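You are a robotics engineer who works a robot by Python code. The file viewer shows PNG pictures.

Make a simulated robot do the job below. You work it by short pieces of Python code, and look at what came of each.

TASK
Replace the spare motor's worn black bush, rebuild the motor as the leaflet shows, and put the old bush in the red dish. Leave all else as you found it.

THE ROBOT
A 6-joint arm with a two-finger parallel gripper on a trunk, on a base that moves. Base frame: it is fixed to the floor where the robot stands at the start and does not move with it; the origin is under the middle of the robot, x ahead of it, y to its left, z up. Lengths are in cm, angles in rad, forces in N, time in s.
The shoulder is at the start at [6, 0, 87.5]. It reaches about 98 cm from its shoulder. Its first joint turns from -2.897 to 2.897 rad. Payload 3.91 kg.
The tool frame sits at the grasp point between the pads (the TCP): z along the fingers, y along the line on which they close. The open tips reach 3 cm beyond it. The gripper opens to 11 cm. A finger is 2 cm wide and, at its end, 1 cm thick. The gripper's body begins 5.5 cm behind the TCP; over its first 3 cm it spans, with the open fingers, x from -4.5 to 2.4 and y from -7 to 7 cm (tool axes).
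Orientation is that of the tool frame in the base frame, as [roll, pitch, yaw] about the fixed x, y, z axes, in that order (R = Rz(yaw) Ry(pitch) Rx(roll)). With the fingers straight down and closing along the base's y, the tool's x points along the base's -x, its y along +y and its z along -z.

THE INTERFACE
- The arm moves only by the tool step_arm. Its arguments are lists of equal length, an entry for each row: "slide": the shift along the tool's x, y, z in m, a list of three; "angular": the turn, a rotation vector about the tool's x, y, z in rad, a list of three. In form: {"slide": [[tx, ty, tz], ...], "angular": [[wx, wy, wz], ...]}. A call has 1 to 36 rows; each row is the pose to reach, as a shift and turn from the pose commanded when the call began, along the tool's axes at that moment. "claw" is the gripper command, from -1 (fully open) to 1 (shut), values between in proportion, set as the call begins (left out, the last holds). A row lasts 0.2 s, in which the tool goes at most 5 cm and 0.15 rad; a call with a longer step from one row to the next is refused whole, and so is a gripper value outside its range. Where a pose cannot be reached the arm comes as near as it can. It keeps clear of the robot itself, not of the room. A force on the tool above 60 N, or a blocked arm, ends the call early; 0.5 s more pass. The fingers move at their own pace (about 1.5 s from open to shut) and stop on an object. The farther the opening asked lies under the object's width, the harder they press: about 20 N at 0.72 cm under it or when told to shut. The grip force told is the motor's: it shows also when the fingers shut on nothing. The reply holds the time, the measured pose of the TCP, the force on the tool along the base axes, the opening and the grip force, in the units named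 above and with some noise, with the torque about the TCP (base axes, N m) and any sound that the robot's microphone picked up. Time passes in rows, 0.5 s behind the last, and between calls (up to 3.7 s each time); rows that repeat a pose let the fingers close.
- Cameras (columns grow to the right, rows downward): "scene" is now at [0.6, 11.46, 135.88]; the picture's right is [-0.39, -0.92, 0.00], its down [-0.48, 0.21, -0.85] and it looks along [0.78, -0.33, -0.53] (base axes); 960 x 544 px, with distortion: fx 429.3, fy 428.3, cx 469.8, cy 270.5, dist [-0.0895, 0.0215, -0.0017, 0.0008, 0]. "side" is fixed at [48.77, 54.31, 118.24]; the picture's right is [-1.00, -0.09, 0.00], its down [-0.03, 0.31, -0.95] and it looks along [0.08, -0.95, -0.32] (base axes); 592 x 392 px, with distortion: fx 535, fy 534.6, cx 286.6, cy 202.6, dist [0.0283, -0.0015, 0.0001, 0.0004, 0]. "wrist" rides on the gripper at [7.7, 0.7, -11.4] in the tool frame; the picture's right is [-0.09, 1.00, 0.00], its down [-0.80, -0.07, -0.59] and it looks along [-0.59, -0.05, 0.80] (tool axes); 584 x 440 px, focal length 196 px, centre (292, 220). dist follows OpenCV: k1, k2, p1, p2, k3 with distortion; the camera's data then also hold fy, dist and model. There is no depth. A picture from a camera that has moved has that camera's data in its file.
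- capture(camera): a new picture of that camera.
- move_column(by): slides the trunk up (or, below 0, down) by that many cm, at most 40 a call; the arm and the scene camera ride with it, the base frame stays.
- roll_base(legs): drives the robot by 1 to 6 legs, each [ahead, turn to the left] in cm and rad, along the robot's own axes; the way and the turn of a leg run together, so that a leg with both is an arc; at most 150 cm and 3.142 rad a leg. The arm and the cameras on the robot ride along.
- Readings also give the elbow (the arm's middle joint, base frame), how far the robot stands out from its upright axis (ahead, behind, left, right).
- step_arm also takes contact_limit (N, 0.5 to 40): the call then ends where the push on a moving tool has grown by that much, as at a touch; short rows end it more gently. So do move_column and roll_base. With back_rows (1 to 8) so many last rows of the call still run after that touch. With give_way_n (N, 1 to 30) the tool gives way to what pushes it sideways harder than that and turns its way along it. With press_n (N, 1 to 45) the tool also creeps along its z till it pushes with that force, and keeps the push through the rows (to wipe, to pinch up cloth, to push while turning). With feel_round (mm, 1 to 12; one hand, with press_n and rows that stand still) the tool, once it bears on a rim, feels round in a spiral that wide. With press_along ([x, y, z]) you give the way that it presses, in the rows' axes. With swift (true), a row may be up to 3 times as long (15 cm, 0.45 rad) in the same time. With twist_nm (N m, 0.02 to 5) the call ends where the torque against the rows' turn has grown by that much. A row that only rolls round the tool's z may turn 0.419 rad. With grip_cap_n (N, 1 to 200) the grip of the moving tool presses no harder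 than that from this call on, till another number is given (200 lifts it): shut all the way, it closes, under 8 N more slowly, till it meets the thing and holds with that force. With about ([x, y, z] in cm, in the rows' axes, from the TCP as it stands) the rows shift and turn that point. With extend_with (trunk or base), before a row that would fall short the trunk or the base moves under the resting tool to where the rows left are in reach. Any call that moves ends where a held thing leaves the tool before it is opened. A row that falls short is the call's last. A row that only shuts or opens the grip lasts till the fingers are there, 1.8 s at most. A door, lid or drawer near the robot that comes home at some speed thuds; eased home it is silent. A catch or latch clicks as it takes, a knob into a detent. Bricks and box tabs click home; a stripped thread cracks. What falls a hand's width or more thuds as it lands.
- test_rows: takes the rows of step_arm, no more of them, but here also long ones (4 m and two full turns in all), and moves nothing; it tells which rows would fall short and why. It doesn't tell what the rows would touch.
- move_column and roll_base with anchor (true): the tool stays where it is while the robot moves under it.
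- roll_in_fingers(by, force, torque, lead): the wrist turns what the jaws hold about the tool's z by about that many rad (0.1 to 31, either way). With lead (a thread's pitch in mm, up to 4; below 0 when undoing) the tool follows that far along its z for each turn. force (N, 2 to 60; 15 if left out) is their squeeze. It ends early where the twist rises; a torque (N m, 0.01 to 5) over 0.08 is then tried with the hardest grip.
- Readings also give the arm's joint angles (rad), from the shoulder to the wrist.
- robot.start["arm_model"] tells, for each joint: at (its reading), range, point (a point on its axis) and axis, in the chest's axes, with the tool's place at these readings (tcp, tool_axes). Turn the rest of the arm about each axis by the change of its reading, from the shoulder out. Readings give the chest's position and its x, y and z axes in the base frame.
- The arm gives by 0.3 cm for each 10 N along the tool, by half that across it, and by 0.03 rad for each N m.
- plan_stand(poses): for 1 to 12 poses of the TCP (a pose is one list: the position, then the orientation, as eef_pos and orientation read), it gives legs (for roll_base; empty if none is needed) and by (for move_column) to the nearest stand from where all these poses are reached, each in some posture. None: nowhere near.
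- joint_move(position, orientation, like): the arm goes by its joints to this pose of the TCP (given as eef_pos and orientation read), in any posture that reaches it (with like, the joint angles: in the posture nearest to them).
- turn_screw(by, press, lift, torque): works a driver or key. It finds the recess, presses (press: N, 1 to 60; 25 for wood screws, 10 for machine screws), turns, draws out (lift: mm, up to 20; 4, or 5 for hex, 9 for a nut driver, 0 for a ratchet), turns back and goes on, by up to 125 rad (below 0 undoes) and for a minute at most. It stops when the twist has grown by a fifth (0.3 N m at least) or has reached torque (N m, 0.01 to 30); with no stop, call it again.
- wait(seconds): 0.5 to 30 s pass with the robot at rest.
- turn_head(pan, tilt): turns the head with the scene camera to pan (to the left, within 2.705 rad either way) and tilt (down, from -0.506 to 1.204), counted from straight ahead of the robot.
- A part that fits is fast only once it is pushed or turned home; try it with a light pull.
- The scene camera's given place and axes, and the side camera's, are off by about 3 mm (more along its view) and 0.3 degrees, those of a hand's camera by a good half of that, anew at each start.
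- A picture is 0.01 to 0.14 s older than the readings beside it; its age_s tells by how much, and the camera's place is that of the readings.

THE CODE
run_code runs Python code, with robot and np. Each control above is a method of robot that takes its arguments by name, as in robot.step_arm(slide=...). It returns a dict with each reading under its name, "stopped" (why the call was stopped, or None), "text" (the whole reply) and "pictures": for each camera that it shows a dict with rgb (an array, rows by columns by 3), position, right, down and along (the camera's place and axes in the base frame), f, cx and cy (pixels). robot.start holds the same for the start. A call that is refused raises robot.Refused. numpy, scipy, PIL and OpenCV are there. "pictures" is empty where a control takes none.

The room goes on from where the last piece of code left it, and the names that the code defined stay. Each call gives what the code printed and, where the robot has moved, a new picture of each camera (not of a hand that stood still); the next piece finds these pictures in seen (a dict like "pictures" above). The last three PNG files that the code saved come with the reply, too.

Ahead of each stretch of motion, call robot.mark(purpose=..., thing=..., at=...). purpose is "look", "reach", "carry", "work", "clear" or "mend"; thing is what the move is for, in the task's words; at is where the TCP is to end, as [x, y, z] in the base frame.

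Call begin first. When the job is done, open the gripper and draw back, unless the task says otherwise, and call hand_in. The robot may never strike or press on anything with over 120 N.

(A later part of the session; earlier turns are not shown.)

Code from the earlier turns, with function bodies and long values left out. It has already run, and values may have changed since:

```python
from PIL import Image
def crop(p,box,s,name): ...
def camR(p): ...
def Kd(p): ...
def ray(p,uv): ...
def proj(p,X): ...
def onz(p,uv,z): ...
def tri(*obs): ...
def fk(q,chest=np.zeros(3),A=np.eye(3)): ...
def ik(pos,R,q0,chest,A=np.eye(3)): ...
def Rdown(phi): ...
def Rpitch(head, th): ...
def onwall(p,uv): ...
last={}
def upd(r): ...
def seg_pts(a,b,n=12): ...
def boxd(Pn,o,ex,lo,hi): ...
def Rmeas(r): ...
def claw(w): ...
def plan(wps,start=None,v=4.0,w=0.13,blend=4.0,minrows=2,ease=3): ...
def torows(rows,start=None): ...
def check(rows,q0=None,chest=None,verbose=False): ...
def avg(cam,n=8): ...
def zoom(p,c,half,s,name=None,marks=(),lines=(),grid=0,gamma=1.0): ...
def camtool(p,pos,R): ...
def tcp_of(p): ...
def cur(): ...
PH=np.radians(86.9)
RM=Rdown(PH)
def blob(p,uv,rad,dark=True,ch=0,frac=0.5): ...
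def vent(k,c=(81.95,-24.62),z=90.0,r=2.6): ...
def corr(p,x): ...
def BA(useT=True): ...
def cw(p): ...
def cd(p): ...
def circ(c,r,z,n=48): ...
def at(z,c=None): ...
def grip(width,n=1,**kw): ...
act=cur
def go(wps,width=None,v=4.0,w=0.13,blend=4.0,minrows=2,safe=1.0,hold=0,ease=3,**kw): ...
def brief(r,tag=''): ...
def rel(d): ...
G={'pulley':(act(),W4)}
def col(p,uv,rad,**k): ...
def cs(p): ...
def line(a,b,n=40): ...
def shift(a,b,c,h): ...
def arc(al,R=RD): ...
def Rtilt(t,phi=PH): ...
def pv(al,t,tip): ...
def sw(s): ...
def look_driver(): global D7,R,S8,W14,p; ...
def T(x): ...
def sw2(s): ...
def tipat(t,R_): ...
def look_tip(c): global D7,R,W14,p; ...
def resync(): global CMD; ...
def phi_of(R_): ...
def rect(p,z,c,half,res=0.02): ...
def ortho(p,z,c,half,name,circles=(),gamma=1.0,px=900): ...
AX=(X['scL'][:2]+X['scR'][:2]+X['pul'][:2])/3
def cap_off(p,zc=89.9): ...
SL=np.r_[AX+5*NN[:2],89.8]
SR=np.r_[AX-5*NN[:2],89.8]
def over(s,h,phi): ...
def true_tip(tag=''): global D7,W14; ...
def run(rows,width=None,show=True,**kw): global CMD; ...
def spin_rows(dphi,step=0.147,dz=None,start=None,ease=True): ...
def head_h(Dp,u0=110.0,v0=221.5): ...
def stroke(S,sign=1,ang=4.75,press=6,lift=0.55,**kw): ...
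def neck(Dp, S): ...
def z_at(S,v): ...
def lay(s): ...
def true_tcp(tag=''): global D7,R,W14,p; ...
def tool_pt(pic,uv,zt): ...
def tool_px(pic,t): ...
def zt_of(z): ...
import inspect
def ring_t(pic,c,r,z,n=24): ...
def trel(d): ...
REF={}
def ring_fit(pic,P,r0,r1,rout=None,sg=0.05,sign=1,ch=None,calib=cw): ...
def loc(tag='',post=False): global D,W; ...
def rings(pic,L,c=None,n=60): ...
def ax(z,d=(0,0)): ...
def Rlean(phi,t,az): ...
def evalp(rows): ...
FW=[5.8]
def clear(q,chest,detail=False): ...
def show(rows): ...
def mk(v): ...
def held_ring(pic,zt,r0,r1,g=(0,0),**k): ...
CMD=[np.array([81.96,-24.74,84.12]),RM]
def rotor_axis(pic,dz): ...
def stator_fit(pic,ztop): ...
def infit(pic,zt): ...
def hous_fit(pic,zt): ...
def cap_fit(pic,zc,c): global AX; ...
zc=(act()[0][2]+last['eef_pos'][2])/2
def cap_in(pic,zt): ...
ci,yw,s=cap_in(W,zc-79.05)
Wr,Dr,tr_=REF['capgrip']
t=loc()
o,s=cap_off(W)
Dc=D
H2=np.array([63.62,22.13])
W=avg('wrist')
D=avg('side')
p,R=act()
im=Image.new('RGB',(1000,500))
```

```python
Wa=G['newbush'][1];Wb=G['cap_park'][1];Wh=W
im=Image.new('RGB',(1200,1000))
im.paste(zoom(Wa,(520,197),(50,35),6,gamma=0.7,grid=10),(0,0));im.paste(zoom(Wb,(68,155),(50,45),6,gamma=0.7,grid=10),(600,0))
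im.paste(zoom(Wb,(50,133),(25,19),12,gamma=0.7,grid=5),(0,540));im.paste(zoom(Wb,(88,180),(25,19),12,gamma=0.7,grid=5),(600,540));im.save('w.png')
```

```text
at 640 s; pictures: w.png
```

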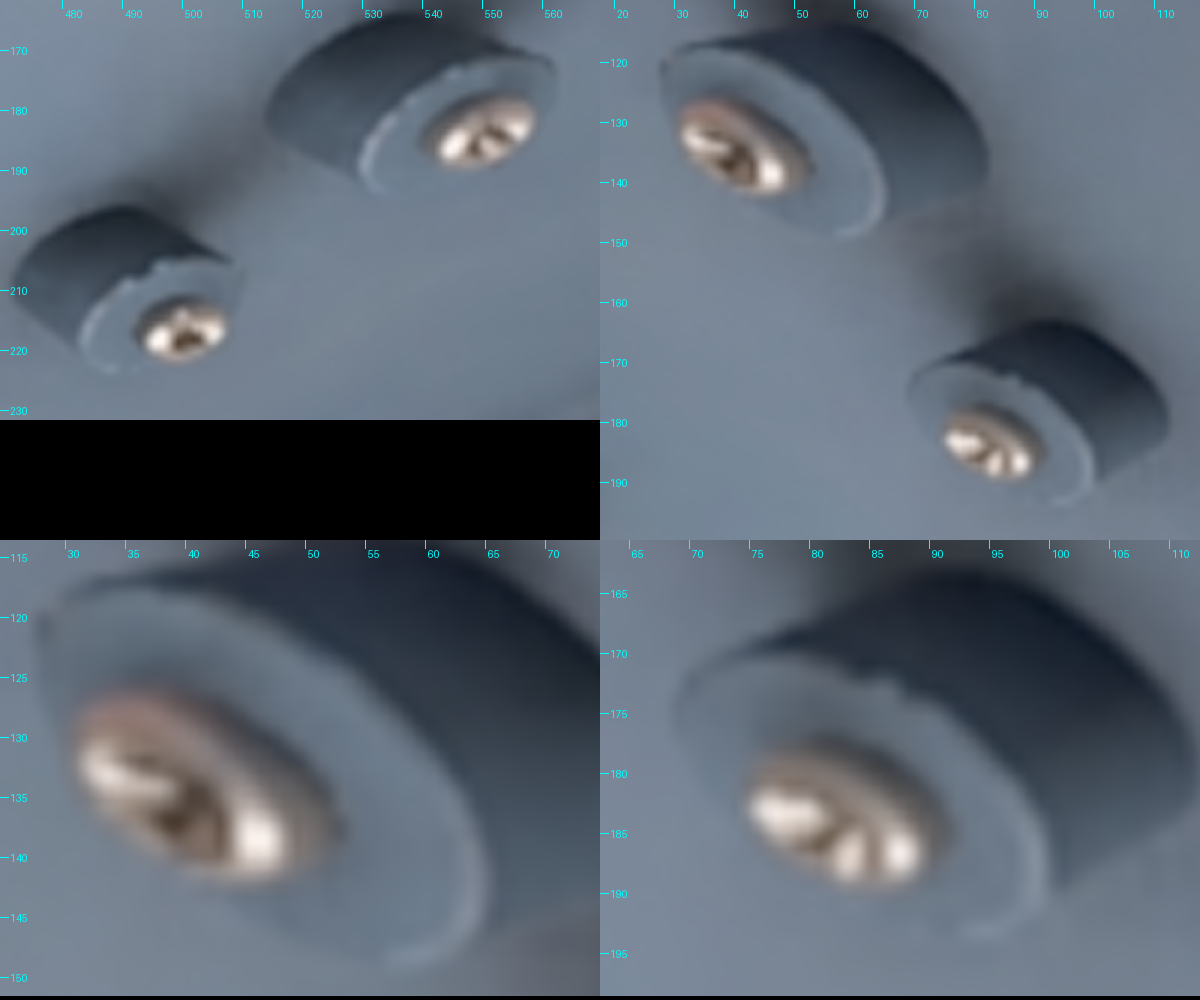

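```python
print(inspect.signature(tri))
def tri2(obs):
    A=np.zeros((3,3));b=np.zeros(3);L=[]
    for pic,uv in obs:
        o,v=ray(cw(pic),uv);v=v/np.linalg.norm(v);M=np.eye(3)-np.outer(v,v);A+=M;b+=M@o;L.append((o,M))
    P=np.linalg.solve(A,b);return P,[round(float(np.linalg.norm(M@(P-o))),2) for o,M in L]
print('head2',tri2([(Wh,(290.7,178.3)),(Wb,(39.3,136.2)),(Wa,(550.5,184.5))]))
print('hold2',tri2([(Wh,(291.7,176.8)),(Wb,(46.5,133.5)),(Wa,(546,182.5))]))
print('head1',tri2([(Wh,(295.7,211.0)),(Wb,(82.0,185.0)),(Wa,(500.5,217.5))]))
print('hold1',tri2([(Wh,(294.4,208.8)),(Wb,(84.3,182.3)),(Wa,(496.5,214))]))
```

```text
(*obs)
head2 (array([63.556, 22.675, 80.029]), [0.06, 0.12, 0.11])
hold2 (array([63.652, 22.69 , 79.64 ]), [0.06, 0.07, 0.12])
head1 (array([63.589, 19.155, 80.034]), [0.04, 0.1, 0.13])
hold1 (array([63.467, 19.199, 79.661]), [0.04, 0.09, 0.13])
at 640 s; pictures: none, as the robot has not moved
```

```python
h=tool_pt(Wh,(290.7,178.3),zt_of(80.03));print(h)
dz=zt_of(79.65)-3.0
r=go([trel([h[0]-0.27,h[1],dz-0.45])],v=0.3,ease=2,width=1.45,contact_limit=2.5)
assert not r['stopped']
W=avg('wrist');zt=zt_of(80.03);h2,s=held_ring(W,zt,0,0.42,g=(0.27,0),rout=0.62);print(zt,h2,s)
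zoom(W,(292,190),22,20,'w.png',grid=5,gamma=0.8,lines=[ring_t(W,h2,0.42,zt,24)])
```

```text
[ 0.44  -0.065  4.969]
{'leaflet': 21.1, 'lamp': 6.98, 'shelf': 10.71, 'wall': 20.92, 'err': 0.0, 'dq': 0.01, 'q4max': 1.89, 'q7': (2.07, 2.08), 'n': 8}
 time_s: 642.1 | eef_pos: [63.67, 22.78, 82.85] | orientation: [-3.14, 0.003, 1.517] | force: [0.0, 0.2, 0.9] | moment: [-0.01, 0.01, 0.0] | grip_width: 1.45 | grip_force: 0.1 | chest position: [11.45, -0.02, 107.91]
   act [63.57  22.686 83.045] act-cmd [0.005 0.383 0.144] [-0.002 -0.     0.002]
2.917303536231742 [0.082 0.042] 0.821
w.png origin 270 168 scale 20
at 642 s; pictures: scene, wrist, side, w.png
```

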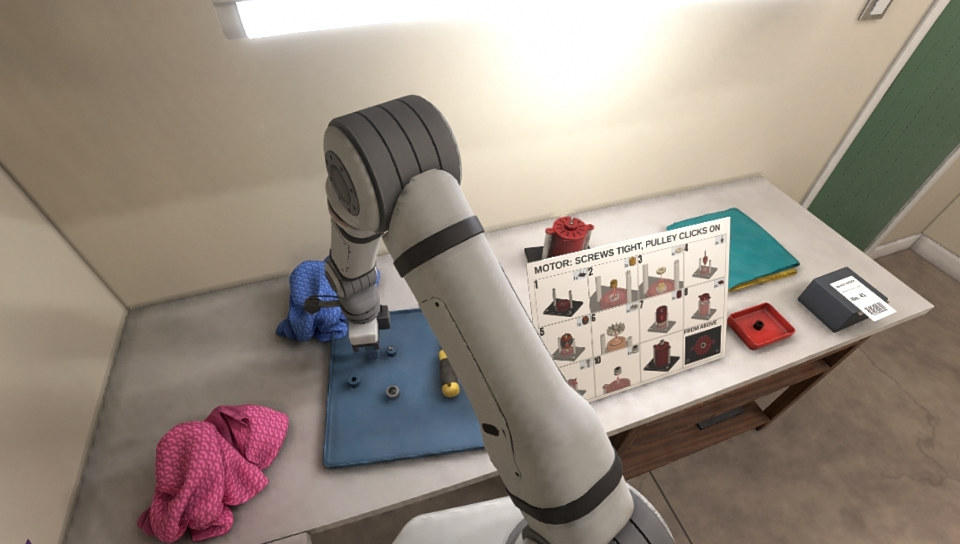

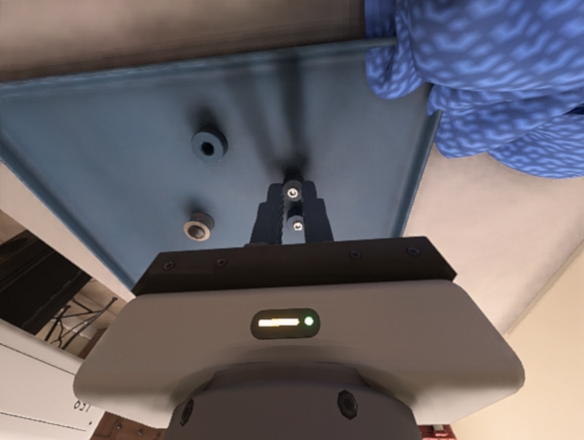

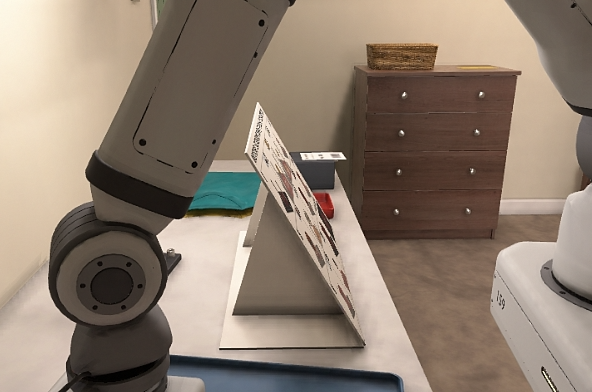

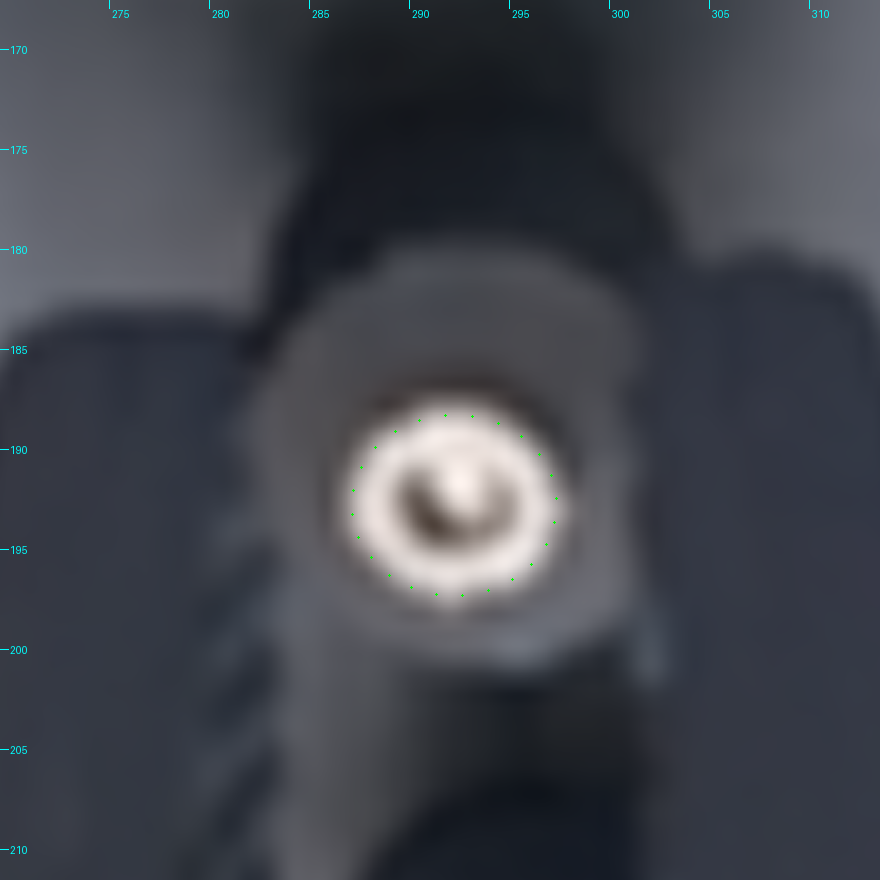

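```python
r=go([trel([-0.09,0.02,0.12]),trel([-0.09,0.02,0.55])],v=0.08,ease=1,blend=0.03,contact_limit=1.8)
W=avg('wrist');zt=zt_of(80.03);h2,s=held_ring(W,2.65,0,0.42,g=(0.27,0),rout=0.62);print(zt,h2,s)
r=grip(0)
W=avg('wrist');h2,s=held_ring(W,2.65,0,0.42,g=(0.27,0),rout=0.62);print(zt,h2,s)
zoom(W,(292,190),22,20,'w.png',grid=5,gamma=0.8,lines=[ring_t(W,h2,0.42,2.65,24)])
```

```text
{'leaflet': 20.93, 'lamp': 6.89, 'shelf': 10.82, 'wall': 20.94, 'err': 0.0, 'dq': 0.0, 'q4max': 1.89, 'q7': (2.07, 2.08), 'n': 9}
 time_s: 643.2 | eef_pos: [63.67, 22.59, 82.83] | orientation: [-3.14, 0.003, 1.517] | force: [0.0, 0.8, 0.7] | moment: [0.04, -0.02, 0.01] | grip_width: 1.45 | grip_force: 0.1 | chest position: [11.44, -0.02, 107.91] | stopped in row 3: the force on the tool changed by as much as was asked; the commanded pose now lies on the row's line, as far along as the tool got
   act [63.643 22.574 82.888] act-cmd [0.064 0.362 0.537] [-0.002  0.002  0.002]
   cmd on line [63.564 22.303 82.901]
2.8288274001281764 [0.221 0.024] 0.85
 time_s: 643.8 | eef_pos: [63.73, 22.41, 82.97] | orientation: [-3.14, 0.003, 1.517] | force: [0.3, 1.0, 0.8] | mean force: [0.15, 0.01, 0.28] | moment: [0.02, 0.02, 0.03] | grip_width: 0.75 | grip_force: 20.2 | chest position: [11.44, -0.03, 107.91]
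   at [63.571 22.453 83.046]
2.8288274001281764 [0.31  0.014] 0.859
w.png origin 270 168 scale 20
at 644 s; pictures: scene, wrist, side, w.png
```

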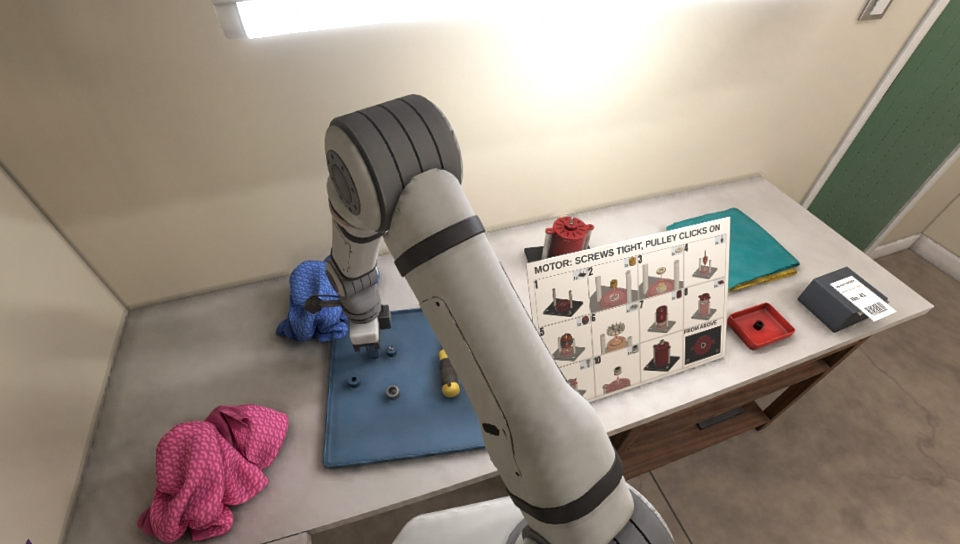

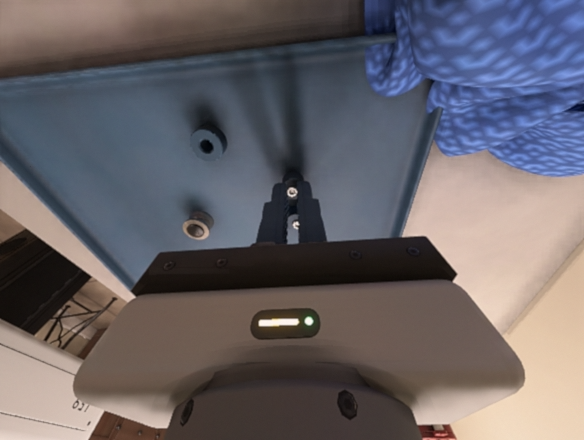

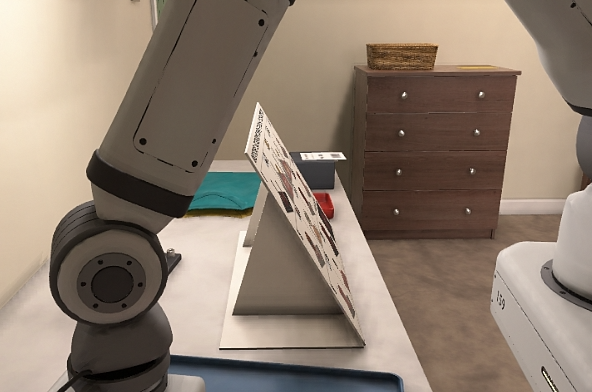

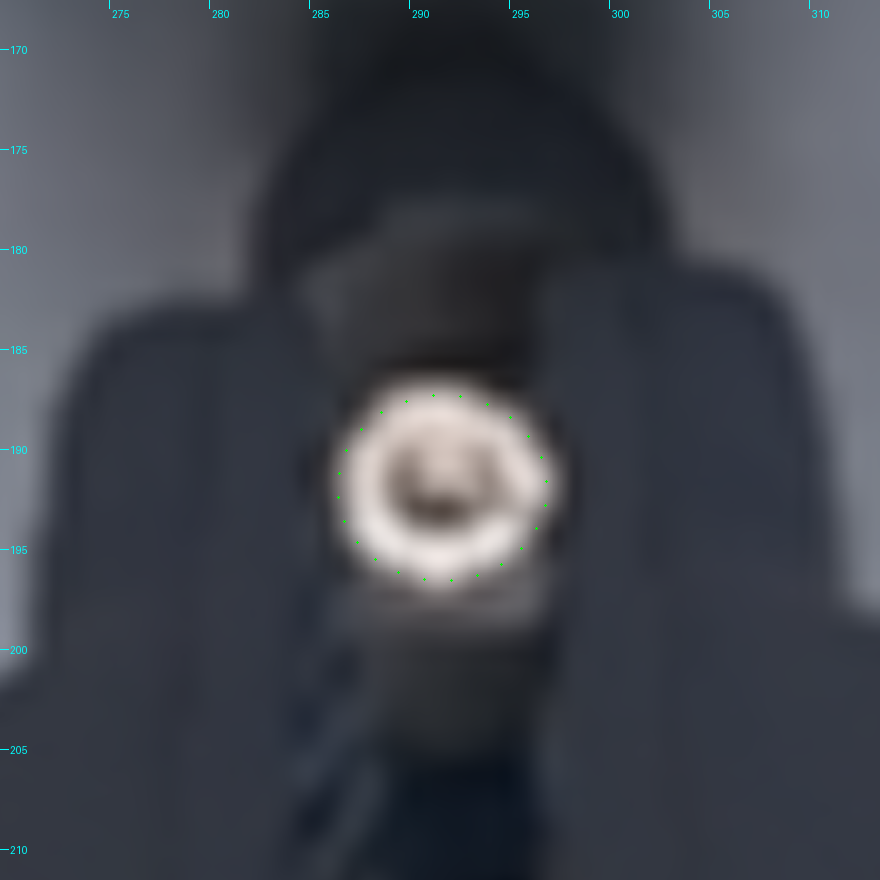

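```python
robot.mark(purpose='carry',thing='far screw',at=[81.7,-29.85,92.85])
W0=W
r=go([rel([0,0,2.6])],v=0.5,ease=2,contact_limit=5)
W=avg('wrist');h3,s=held_ring(W,2.65,0,0.42,g=(0.27,0),rout=0.62);print(h3,s)
im=Image.new('RGB',(1000,600))
im.paste(zoom(W,(292,188),(12.5,15),20,gamma=0.7,grid=5),(0,0));im.paste(zoom(G['scR_out'][1],(292,188),(12.5,15),20,gamma=0.9,grid=5),(500,0));im.save('w.png')
```

```text
{'leaflet': 21.13, 'lamp': 7.0, 'shelf': 10.73, 'wall': 20.95, 'err': 0.0, 'dq': 0.01, 'q4max': 1.89, 'q7': (2.08, 2.08), 'n': 7}
 time_s: 645.5 | eef_pos: [63.56, 22.48, 85.64] | orientation: [-3.14, 0.003, 1.517] | force: [0.1, -0.3, -0.5] | moment: [-0.03, 0.01, -0.02] | grip_width: 0.74 | grip_force: 19.5 | chest position: [11.44, -0.03, 107.91]
   act [63.533 22.547 85.62 ] act-cmd [-0.031  0.244  0.119] [-0.001  0.001  0.001]
[0.327 0.026] 0.853
at 646 s; pictures: scene, wrist, side, w.png
```

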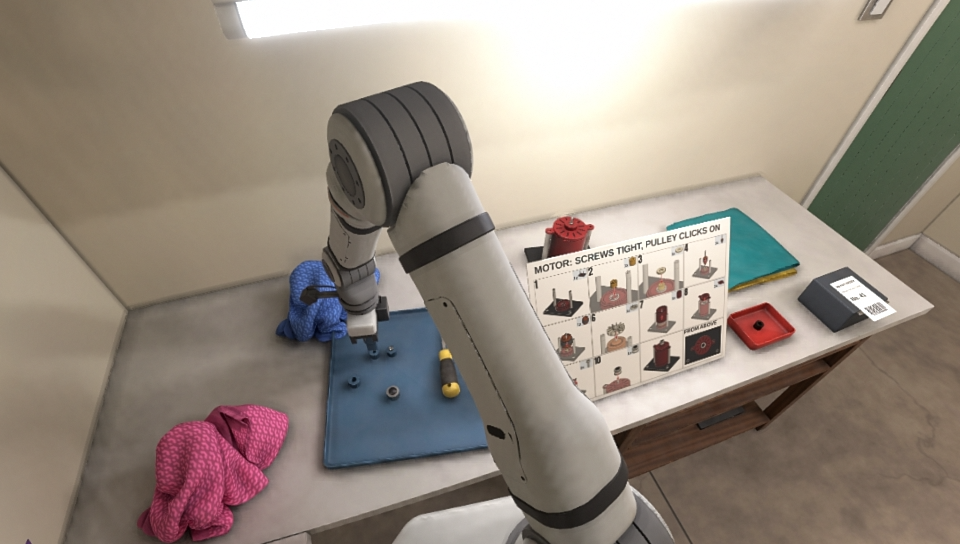

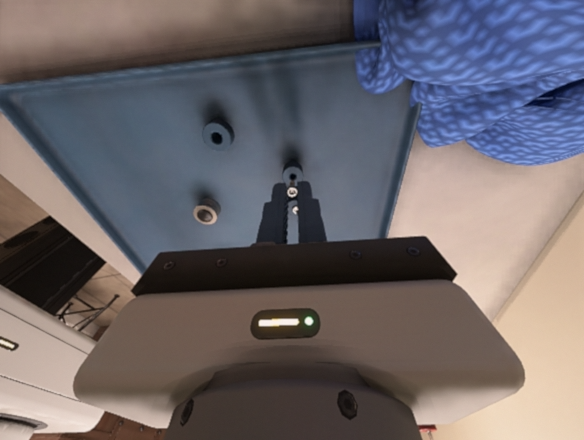

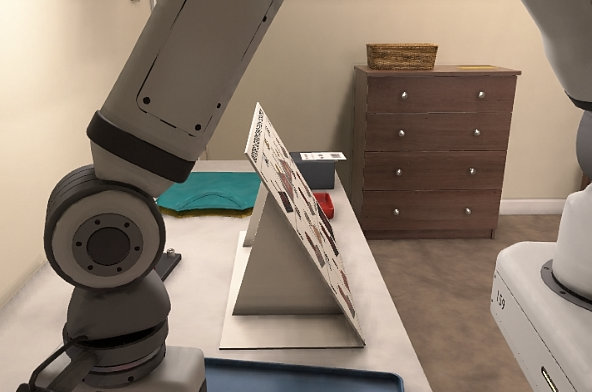

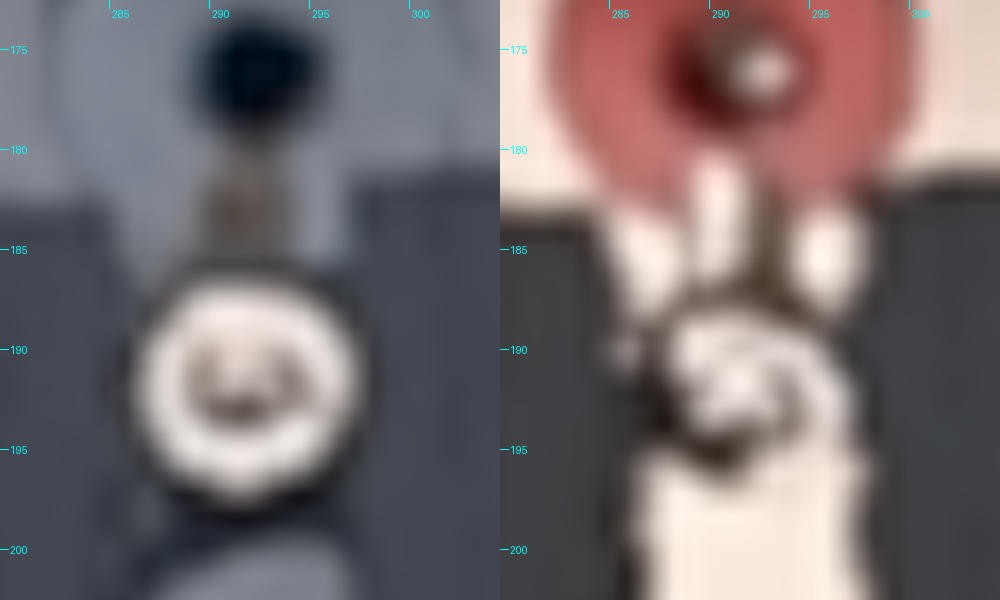

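```python
def desc(x,d=0):
    if isinstance(x,dict):
        if 'rgb' in x: return 'PIC'
        return {k:desc(v) for k,v in x.items()}
    if isinstance(x,(list,tuple)): return [desc(v) for v in x]
    if isinstance(x,np.ndarray): return x.round(3).tolist()
    return x
for k in ['scR','scR_out','scL','scL_park','scR_park','driver','driver_aligned','pulley','pulley_park']: print(k,desc(G[k]))
```

```text
scR [[[81.624, -29.915, 92.648], [[0.054, 0.999, -0.001], [0.999, -0.054, -0.002], [-0.002, -0.0, -1.0]]], 'PIC', [[81.723, -30.209, 92.611], [[0.054, 0.999, 0.0], [0.999, -0.054, 0.0], [0.0, 0.0, -1.0]]]]
scR_out [[[81.755, -29.837, 95.212], [[0.054, 0.999, -0.001], [0.999, -0.054, -0.002], [-0.002, -0.0, -1.0]]], 'PIC', [[81.723, -30.209, 95.211], [[0.054, 0.999, 0.0], [0.999, -0.054, 0.0], [0.0, 0.0, -1.0]]]]
scL [[[82.188, -19.349, 92.849], [[0.056, 0.998, 0.004], [0.998, -0.056, -0.002], [-0.002, 0.004, -1.0]]], 'PIC', [[82.245, -19.46, 92.916], [[0.054, 0.999, 0.0], [0.999, -0.054, 0.0], [0.0, 0.0, -1.0]]]]
scL_park [[[63.787, 19.44, 82.909], [[0.054, 0.999, 0.001], [0.999, -0.054, -0.003], [-0.003, 0.001, -1.0]]], 'PIC', [[63.675, 19.264, 82.877], [[0.054, 0.999, 0.0], [0.999, -0.054, 0.0], [0.0, 0.0, -1.0]]]]
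scR_park [[[63.587, 22.306, 82.948], [[0.053, 0.999, -0.002], [0.999, -0.053, -0.002], [-0.002, -0.002, -1.0]]], 'PIC', [[63.618, 22.132, 82.948], [[0.054, 0.999, 0.0], [0.999, -0.054, 0.0], [0.0, 0.0, -1.0]]]]
driver [[[56.996, 8.398, 81.365], [[-0.996, 0.094, 0.004], [0.094, 0.996, -0.002], [-0.004, -0.002, -1.0]]], 'PIC', [[57.0, 8.523, 81.6], [[-0.995, 0.095, -0.0], [0.095, 0.995, 0.0], [0.0, -0.0, -1.0]]]]
driver_aligned [[[82.331, -18.23, 94.118], [[0.054, 0.999, 0.009], [0.982, -0.055, 0.183], [0.183, -0.001, -0.983]]], 'PIC', [[82.307, -18.211, 94.071], [[0.053, 0.999, 0.01], [0.981, -0.054, 0.184], [0.184, 0.0, -0.983]]]]
pulley [[[81.852, -24.73, 94.083], [[0.058, 0.998, 0.003], [0.998, -0.058, -0.005], [-0.005, 0.003, -1.0]]], 'PIC']
pulley_park [[[53.933, 20.051, 81.381], [[-1.0, 0.0, 0.002], [0.0, 1.0, 0.006], [-0.002, 0.006, -1.0]]], 'PIC']
at 646 s; pictures: none, as the robot has not moved
```

```python
hoff=RM@np.array([0.30,0.02,0])
tg=SR-hoff-np.array([0.03,0.24,0]);tg[2]=95.2
robot.mark(purpose='carry',thing='far screw',at=[float(tg[0]),float(tg[1]),92.85])
r=go([(np.array([64.5,21.0,89.0]),RM),(np.array([70,10,94.5]),RM),(np.array([80,-10,98.6]),RM),(np.array([tg[0],-27.0,98.6]),RM),(np.array([tg[0],tg[1],97.8]),RM),(tg,RM)],v=4.0,blend=3,hold=1)
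t=loc('hover')
old=G['scR_out'][1]
zoom(W,(292,150),40,12,'a.png',grid=10,marks=proj(cw(W),[SR,SR*[1,1,0]+[0,0,89.0]]))
zoom(old,(292,150),40,12,'b.png',grid=10,marks=proj(cw(old),[SR,SR*[1,1,0]+[0,0,89.0]]))
zoom(D,proj(cd(D),SR+[0,0,1.0]),35,14,'c.png',grid=10,marks=proj(cd(D),[SR]))
print(cap_fit(W,89.9,AX))
```

```text
{'leaflet': 8.53, 'lamp': 5.71, 'shelf': 10.06, 'wall': 8.22, 'err': 0.0, 'dq': 0.1, 'q4max': 1.89, 'q7': (1.19, 2.07), 'n': 19}
 time_s: 649.3 | eef_pos: [80.87, -23.08, 98.56] | orientation: [-3.14, 0.003, 1.517] | force: [0.3, 0.0, -0.4] | moment: [0.06, -0.01, 0.0] | grip_width: 0.0 | grip_force: 14.0 | chest position: [11.56, -0.13, 107.89] | heard: thud | stopped in row 17: the held thing left the tool; the commanded pose is now the measured one
   act [ 80.952 -22.925  98.769] act-cmd [-0.717  7.211  3.569] [-0.005  0.003  0.003]
   (command reset to the measured pose) stopped in row 17: the held thing left the tool; the commanded pose is now the measured one
hover tcp [ 81.048 -23.019  98.582] off [-0.011  0.065] 0.973 cmd [ 80.911 -23.003  98.664]
a.png origin 252 110 scale 12
b.png origin 252 110 scale 12
Traceback (most recent call last):
  File "code167", line 9, in <module>
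    zoom(D,proj(cd(D),SR+[0,0,1.0]),35,14,'c.png',grid=10,marks=proj(cd(D),[SR]))
    ~~~~^^^^^^^^^^^^^^^^^^^^^^^^^^^^^^^^^^^^^^^^^^^^^^^^^^^^^^^^^^^^^^^^^^^^^^^^^
  File "code12", line 23, in zoom
    x,y=f(m);d.line([(x-6,y),(x+6,y)],fill=(0,255,0));d.line([(x,y-6),(x,y+6)],fill=(0,255,0))
        ~^^^
  File "code12", line 18, in <lambda>
    f=lambda u:((u[0]+PO-x0+0.5)*s-0.5,(u[1]+PO-y0+0.5)*s-0.5)
                 ~^^^
IndexError: invalid index to scalar variable.
at 650 s; pictures: scene, wrist, side, a.png, b.png
```

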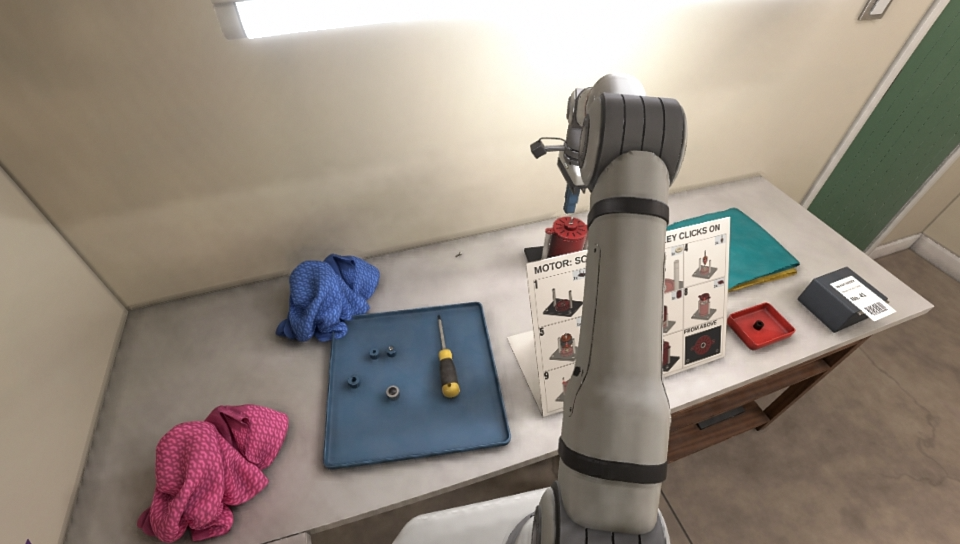

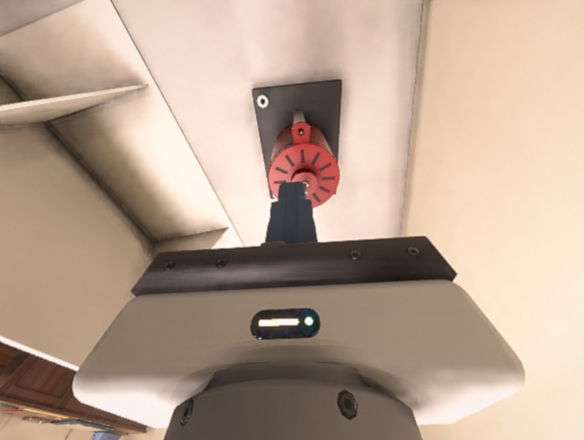

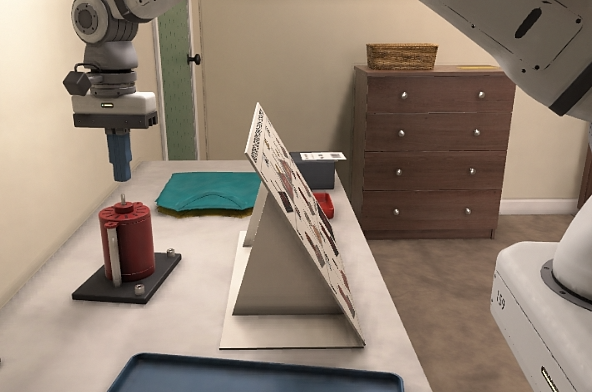

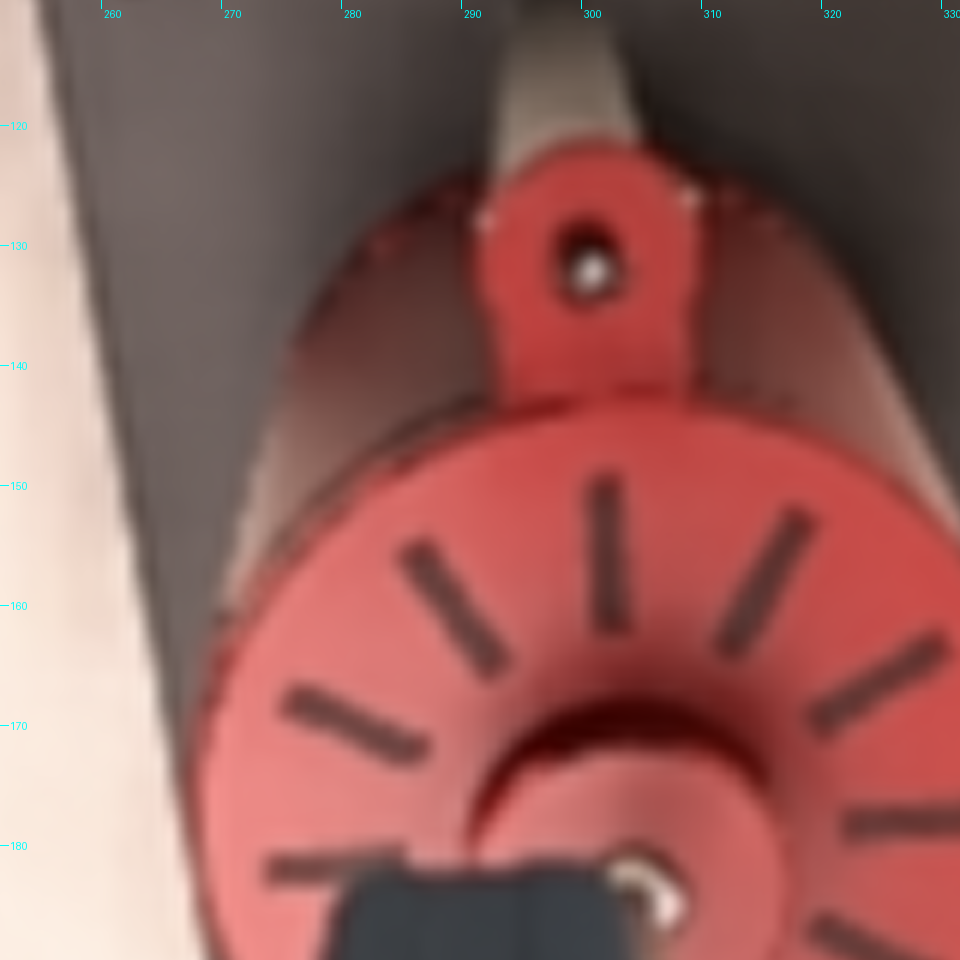

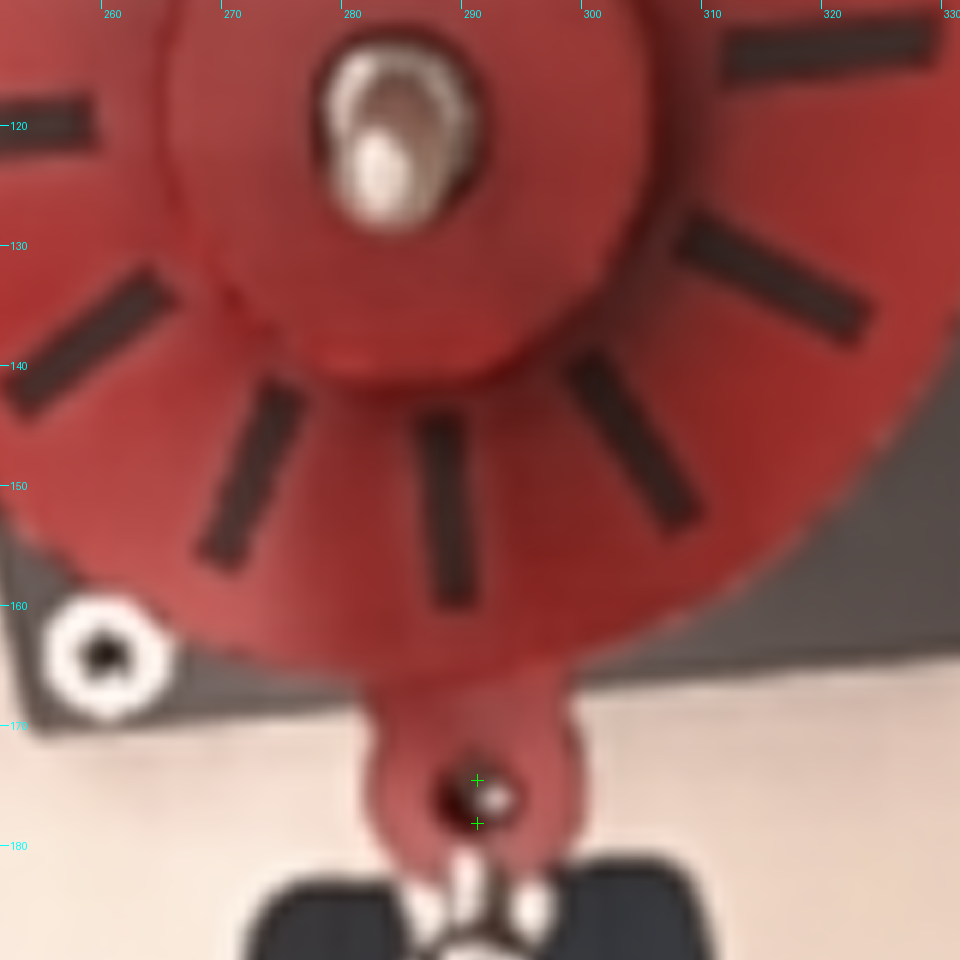

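```python
S=avg('scene',16)
zoom(S,(458,254),20,22,'a.png',grid=5)
P=onz(cs(S),(458,254),78.3);print(P)
print(proj(cd(D),P),proj(cw(W),P))
D=avg('side',16)
zoom(D,(40,350),40,11,'b.png',grid=10)
zoom(S,(380,365),45,10,'c.png',grid=10)
```

```text
a.png origin 438 234 scale 22
[90.022  0.225 78.3  ]
[ -5.326 362.893] [ 363.89  -179.616]
b.png origin 0 310 scale 11
c.png origin 335 320 scale 10
at 650 s; pictures: a.png, b.png, c.png
```

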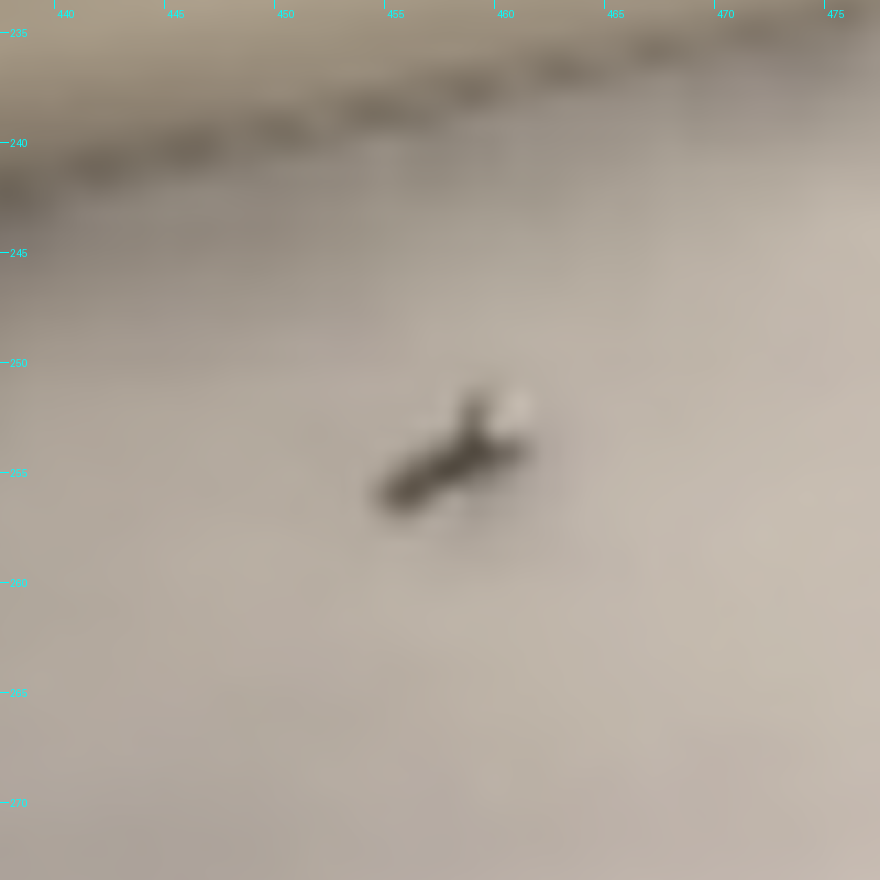

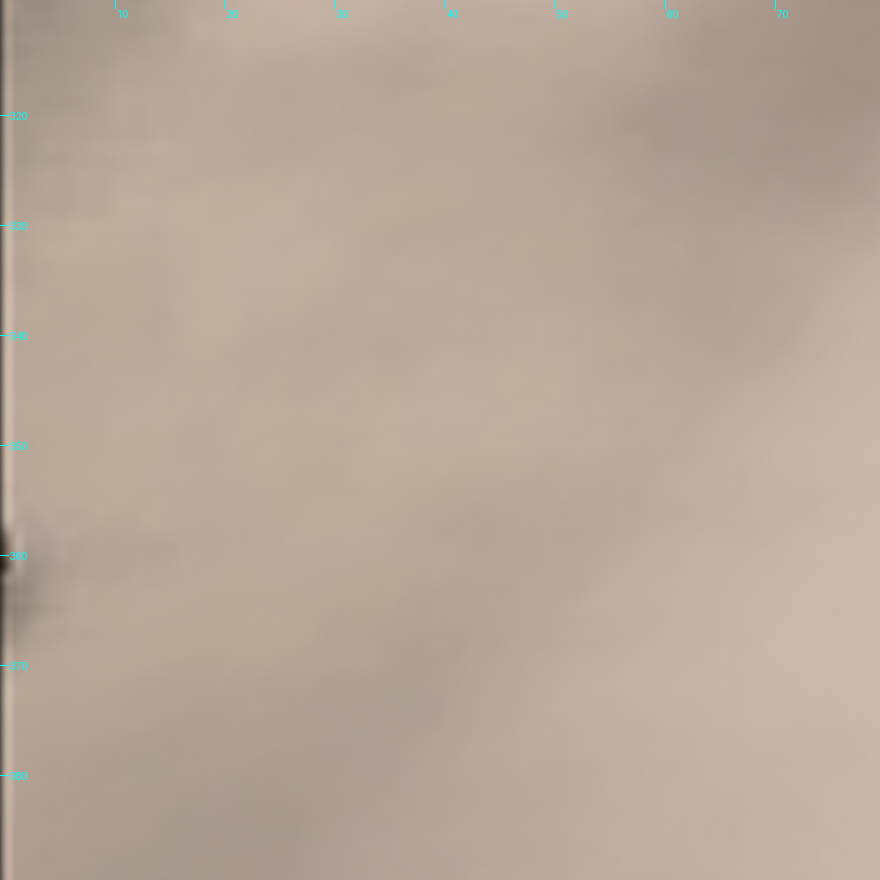

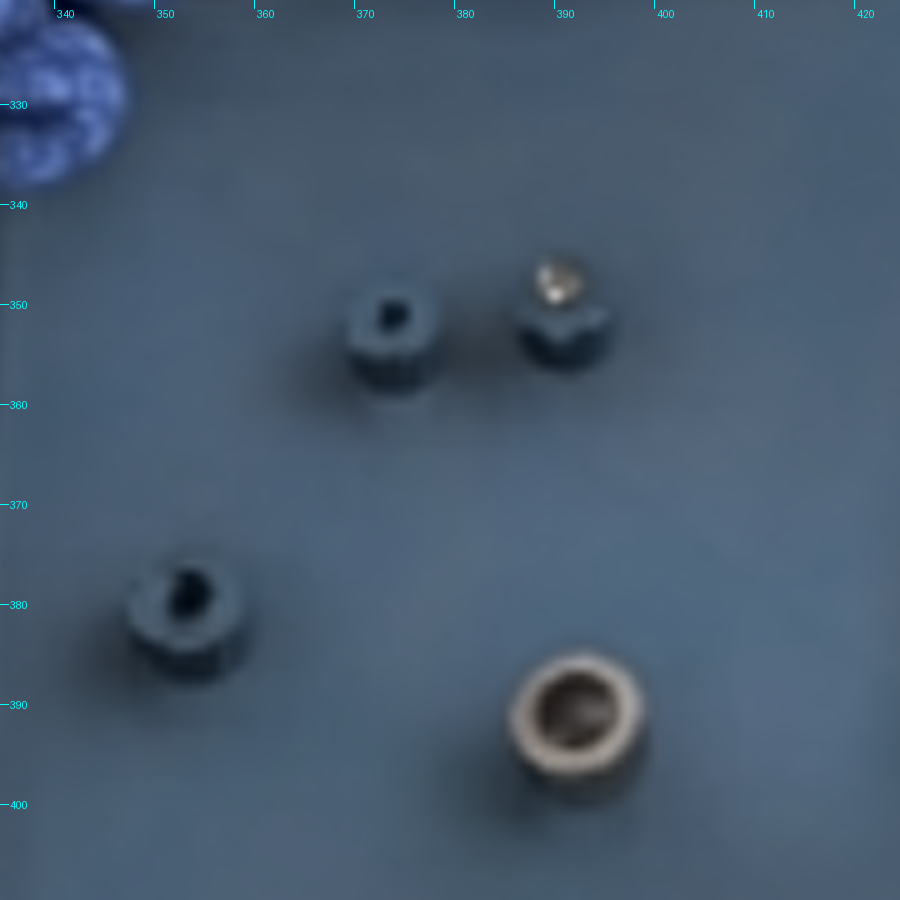

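```python
H=onz(cs(S),(460.3,252.6),78.42);T=onz(cs(S),(455.4,256.2),78.2);print(H,T,np.linalg.norm(H-T),np.degrees(np.arctan2(*(T-H)[[1,0]])))
hd=np.arctan2(*(T-H)[[1,0]])
for t in (-20,-10,0,10,20):
    for ph in (hd,hd-np.pi):
        Rg=Rtilt(np.radians(t),ph);rows=plan([(np.array([85,-5,98.]),Rg),(H+[0,0,0]-Rg@np.array([0,0,2.6]),Rg)],start=CMD);print(t,round(ph,2),check(rows))
for b in (40,60,81):
    Ri=Rtilt(-np.radians(b),PH);rows=plan([(np.array([80,-8,98.]),Ri),(SL+[0,0,0.3]-Ri@np.array([0.7,0,2.6]),Ri)],start=CMD);print(b,check(rows))
```

```text
[90.291 -0.423 78.42 ] [89.459  1.    78.2  ] 1.6624847979298558 120.31765659710382
-20 2.1 {'leaflet': 10.06, 'lamp': 5.51, 'shelf': 9.96, 'wall': -1.37, 'err': 0.0, 'dq': 0.08, 'q4max': 1.36, 'q7': (1.27, 1.45), 'n': 13}
-20 -1.04 {'leaflet': -5.49, 'lamp': 7.76, 'shelf': 12.49, 'wall': -4.17, 'err': 0.06, 'dq': 0.18, 'q4max': 1.17, 'q7': (1.32, 4.06), 'n': 27}
-10 2.1 {'leaflet': 8.67, 'lamp': 5.72, 'shelf': 10.44, 'wall': -2.14, 'err': 0.0, 'dq': 0.08, 'q4max': 1.27, 'q7': (1.1, 1.27), 'n': 12}
-10 -1.04 {'leaflet': 2.38, 'lamp': 7.18, 'shelf': 12.29, 'wall': -3.47, 'err': 0.0, 'dq': 0.14, 'q4max': 1.17, 'q7': (1.32, 4.07), 'n': 27}
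0 2.1 {'leaflet': 6.62, 'lamp': 6.24, 'shelf': 11.1, 'wall': -2.92, 'err': 0.0, 'dq': 0.08, 'q4max': 1.2, 'q7': (0.96, 1.26), 'n': 12}
0 -1.04 {'leaflet': 6.62, 'lamp': 6.11, 'shelf': 11.1, 'wall': -2.68, 'err': 0.0, 'dq': 0.14, 'q4max': 1.2, 'q7': (1.32, 4.18), 'n': 27}
10 2.1 {'leaflet': 2.39, 'lamp': 6.9, 'shelf': 11.93, 'wall': -3.71, 'err': 0.0, 'dq': 0.09, 'q4max': 1.17, 'q7': (0.87, 1.26), 'n': 12}
10 -1.04 {'leaflet': 8.67, 'lamp': 5.68, 'shelf': 10.21, 'wall': -1.9, 'err': 0.0, 'dq': 0.16, 'q4max': 1.33, 'q7': (1.32, 4.35), 'n': 27}
20 2.1 {'leaflet': -5.49, 'lamp': 7.56, 'shelf': 12.41, 'wall': -4.4, 'err': 0.06, 'dq': 0.17, 'q4max': 1.17, 'q7': (0.82, 1.25), 'n': 13}
20 -1.04 {'leaflet': 10.06, 'lamp': 5.53, 'shelf': 9.78, 'wall': -1.14, 'err': 0.0, 'dq': 0.18, 'q4max': 1.44, 'q7': (1.31, 4.59), 'n': 27}
40 {'leaflet': 11.26, 'lamp': 5.49, 'shelf': 9.96, 'wall': 5.87, 'err': 0.0, 'dq': 0.17, 'q4max': 1.41, 'q7': (1.32, 2.09), 'n': 11}
60 {'leaflet': 9.15, 'lamp': 5.54, 'shelf': 10.15, 'wall': 5.42, 'err': 0.0, 'dq': 0.15, 'q4max': 1.4, 'q7': (1.31, 2.29), 'n': 14}
81 {'leaflet': 6.72, 'lamp': 5.64, 'shelf': 10.32, 'wall': 5.14, 'err': 0.0, 'dq': 0.15, 'q4max': 1.4, 'q7': (1.31, 2.42), 'n': 17}
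at 650 s; pictures: none, as the robot has not moved
```

```python
print([ (j['range']) for j in robot.start['arm_model']['joints']] if 'joints' in robot.start['arm_model'] else robot.start['arm_model'])
C=(H+T)/2
FW[0]=2.0
for ph in (195,205,210):
  for t in (8,12,16,20):
    Rg=Rtilt(-np.radians(t),np.radians(ph));pg=np.r_[C[:2],78.3]-Rg@np.array([0.5,0,2.8]);rows=plan([(np.array([83,-5,95.]),Rg),(pg,Rg)],start=CMD);print(ph,t,check(rows))
for P,ph in [((84,10),10),((84,8),0),((84,12),20),((82,12),30),((82,14),45),((85,6),-10),((85,4),-20),((85,2),-35)]:
    Rg=Rtilt(np.radians(52),np.radians(ph));pg=np.r_[P,78.42]-Rg@np.array([-0.7,0,2.7]);rows=plan([(np.array([P[0],P[1],86.]),RM),(pg+[0,0,3],Rg),(pg,Rg)],start=CMD);print(P,ph,check(rows[-4:],q0=ik(np.array([P[0],P[1],86.]),RM,np.array(last['joint angles']),np.array(last['chest position']))[0]))
zoom(D,(115,110),(60,85),6,'a.png',grid=10,marks=[proj(cd(D),CMD[0]+CMD[1]@np.array(v)) for v in [(2.4,7,-5.5),(2.4,-7,-5.5),(-4.5,-7,-5.5),(1,1,3),(1,-1,3),(-1,-1,3)]])
```

```text
{'at': [0.94143, -0.04468, 0.0, 1.76924, 0.0, 1.41703, -0.94126], 'range': [[-2.86234, 2.86234], [-1.46608, 2.05949], [0.0, 0.0], [0.03491, 2.56563], [-2.86234, 2.86234], [-2.00713, 2.00713], [-3.00197, 3.00197]], 'point': [[6.0, 0.0, -15.98], [6.0, 0.0, 0.02], [5.68, 0.43, 12.0], [7.17, -1.61, 40.14], [14.4, -11.53, 42.07], [29.03, -31.63, 38.22], [29.03, -31.63, 31.22]], 'axis': [[0.0, 0.0, -1.0], [0.8084, 0.5887, 0.0], [0.0, 0.0, 0.0], [0.8084, 0.5887, 0.0], [0.5818, -0.7988, -0.1531], [0.8083, 0.5887, -0.0001], [0.0, -0.0001, -1.0]], 'slides': [False, False, False, False, False, False, False], 'tcp': [29.03, -31.63, 17.72], 'tool_axes': [[-1.0, 0.0, 0.0], [0.0, 1.0, -0.0001], [0.0, -0.0001, -1.0]]}
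195 8 {'leaflet': 8.16, 'lamp': 5.89, 'shelf': 10.24, 'wall': 2.12, 'err': 0.0, 'dq': 0.12, 'q4max': 1.41, 'q7': (-0.38, 1.25), 'n': 22}
195 12 {'leaflet': 8.27, 'lamp': 5.9, 'shelf': 10.1, 'wall': 2.9, 'err': 0.0, 'dq': 0.12, 'q4max': 1.47, 'q7': (-0.42, 1.25), 'n': 22}
195 16 {'leaflet': 8.12, 'lamp': 5.96, 'shelf': 10.06, 'wall': 3.67, 'err': 0.0, 'dq': 0.14, 'q4max': 1.53, 'q7': (-0.48, 1.25), 'n': 22}
195 20 {'leaflet': 7.74, 'lamp': 5.9, 'shelf': 10.06, 'wall': 4.07, 'err': 0.0, 'dq': 0.15, 'q4max': 1.58, 'q7': (-0.56, 1.25), 'n': 22}
205 8 {'leaflet': 8.0, 'lamp': 5.93, 'shelf': 10.29, 'wall': 1.24, 'err': 0.0, 'dq': 0.12, 'q4max': 1.41, 'q7': (-0.58, 1.25), 'n': 23}
205 12 {'leaflet': 8.06, 'lamp': 5.96, 'shelf': 10.17, 'wall': 1.98, 'err': 0.0, 'dq': 0.13, 'q4max': 1.46, 'q7': (-0.64, 1.25), 'n': 23}
205 16 {'leaflet': 7.88, 'lamp': 6.06, 'shelf': 10.15, 'wall': 2.72, 'err': 0.0, 'dq': 0.14, 'q4max': 1.51, 'q7': (-0.72, 1.25), 'n': 23}
205 20 {'leaflet': 7.47, 'lamp': 6.01, 'shelf': 10.19, 'wall': 3.45, 'err': 0.0, 'dq': 0.15, 'q4max': 1.56, 'q7': (-0.82, 1.25), 'n': 23}
210 8 {'leaflet': 7.91, 'lamp': 5.96, 'shelf': 10.33, 'wall': 0.81, 'err': 0.0, 'dq': 0.12, 'q4max': 1.4, 'q7': (-0.68, 1.25), 'n': 24}
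210 12 {'leaflet': 7.96, 'lamp': 5.98, 'shelf': 10.22, 'wall': 1.53, 'err': 0.0, 'dq': 0.13, 'q4max': 1.45, 'q7': (-0.75, 1.25), 'n': 24}
210 16 {'leaflet': 7.75, 'lamp': 6.09, 'shelf': 10.19, 'wall': 2.24, 'err': 0.0, 'dq': 0.14, 'q4max': 1.5, 'q7': (-0.83, 1.25), 'n': 24}
210 20 {'leaflet': 7.36, 'lamp': 6.1, 'shelf': 10.23, 'wall': 2.94, 'err': 0.0, 'dq': 0.15, 'q4max': 1.55, 'q7': (-0.94, 1.25), 'n': 24}
(84, 10) 10 {'leaflet': 6.69, 'lamp': 5.97, 'shelf': 11.33, 'wall': 8.92, 'err': 0.0, 'dq': 0.13, 'q4max': 1.91, 'q7': (3.16, 3.17), 'n': 4}
(84, 8) 0 {'leaflet': 7.29, 'lamp': 5.95, 'shelf': 11.29, 'wall': 9.28, 'err': 0.0, 'dq': 0.1, 'q4max': 1.91, 'q7': (3.02, 3.06), 'n': 4}
(84, 12) 20 {'leaflet': 5.94, 'lamp': 6.08, 'shelf': 11.48, 'wall': 8.39, 'err': 0.0, 'dq': 0.16, 'q4max': 1.88, 'q7': (3.26, 3.34), 'n': 4}
(82, 12) 30 {'leaflet': 3.47, 'lamp': 5.94, 'shelf': 11.25, 'wall': 10.1, 'err': 0.0, 'dq': 0.18, 'q4max': 1.91, 'q7': (3.35, 3.48), 'n': 4}
(82, 14) 45 {'leaflet': 2.89, 'lamp': 6.39, 'shelf': 11.89, 'wall': 9.52, 'err': 0.0, 'dq': 0.2, 'q4max': 1.82, 'q7': (0.38, 0.58), 'n': 4}
(85, 6) -10 {'leaflet': 8.2, 'lamp': 6.19, 'shelf': 11.63, 'wall': 8.17, 'err': 0.0, 'dq': 0.09, 'q4max': 1.86, 'q7': (2.86, 2.94), 'n': 4}
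(85, 4) -20 {'leaflet': 9.04, 'lamp': 6.37, 'shelf': 11.88, 'wall': 8.08, 'err': 0.0, 'dq': 0.07, 'q4max': 1.83, 'q7': (2.72, 2.83), 'n': 4}
(85, 2) -35 {'leaflet': 10.93, 'lamp': 6.95, 'shelf': 12.6, 'wall': 7.89, 'err': 0.0, 'dq': 0.07, 'q4max': 1.76, 'q7': (2.53, 2.65), 'n': 4}
a.png origin 55 25 scale 6
at 650 s; pictures: a.png
```

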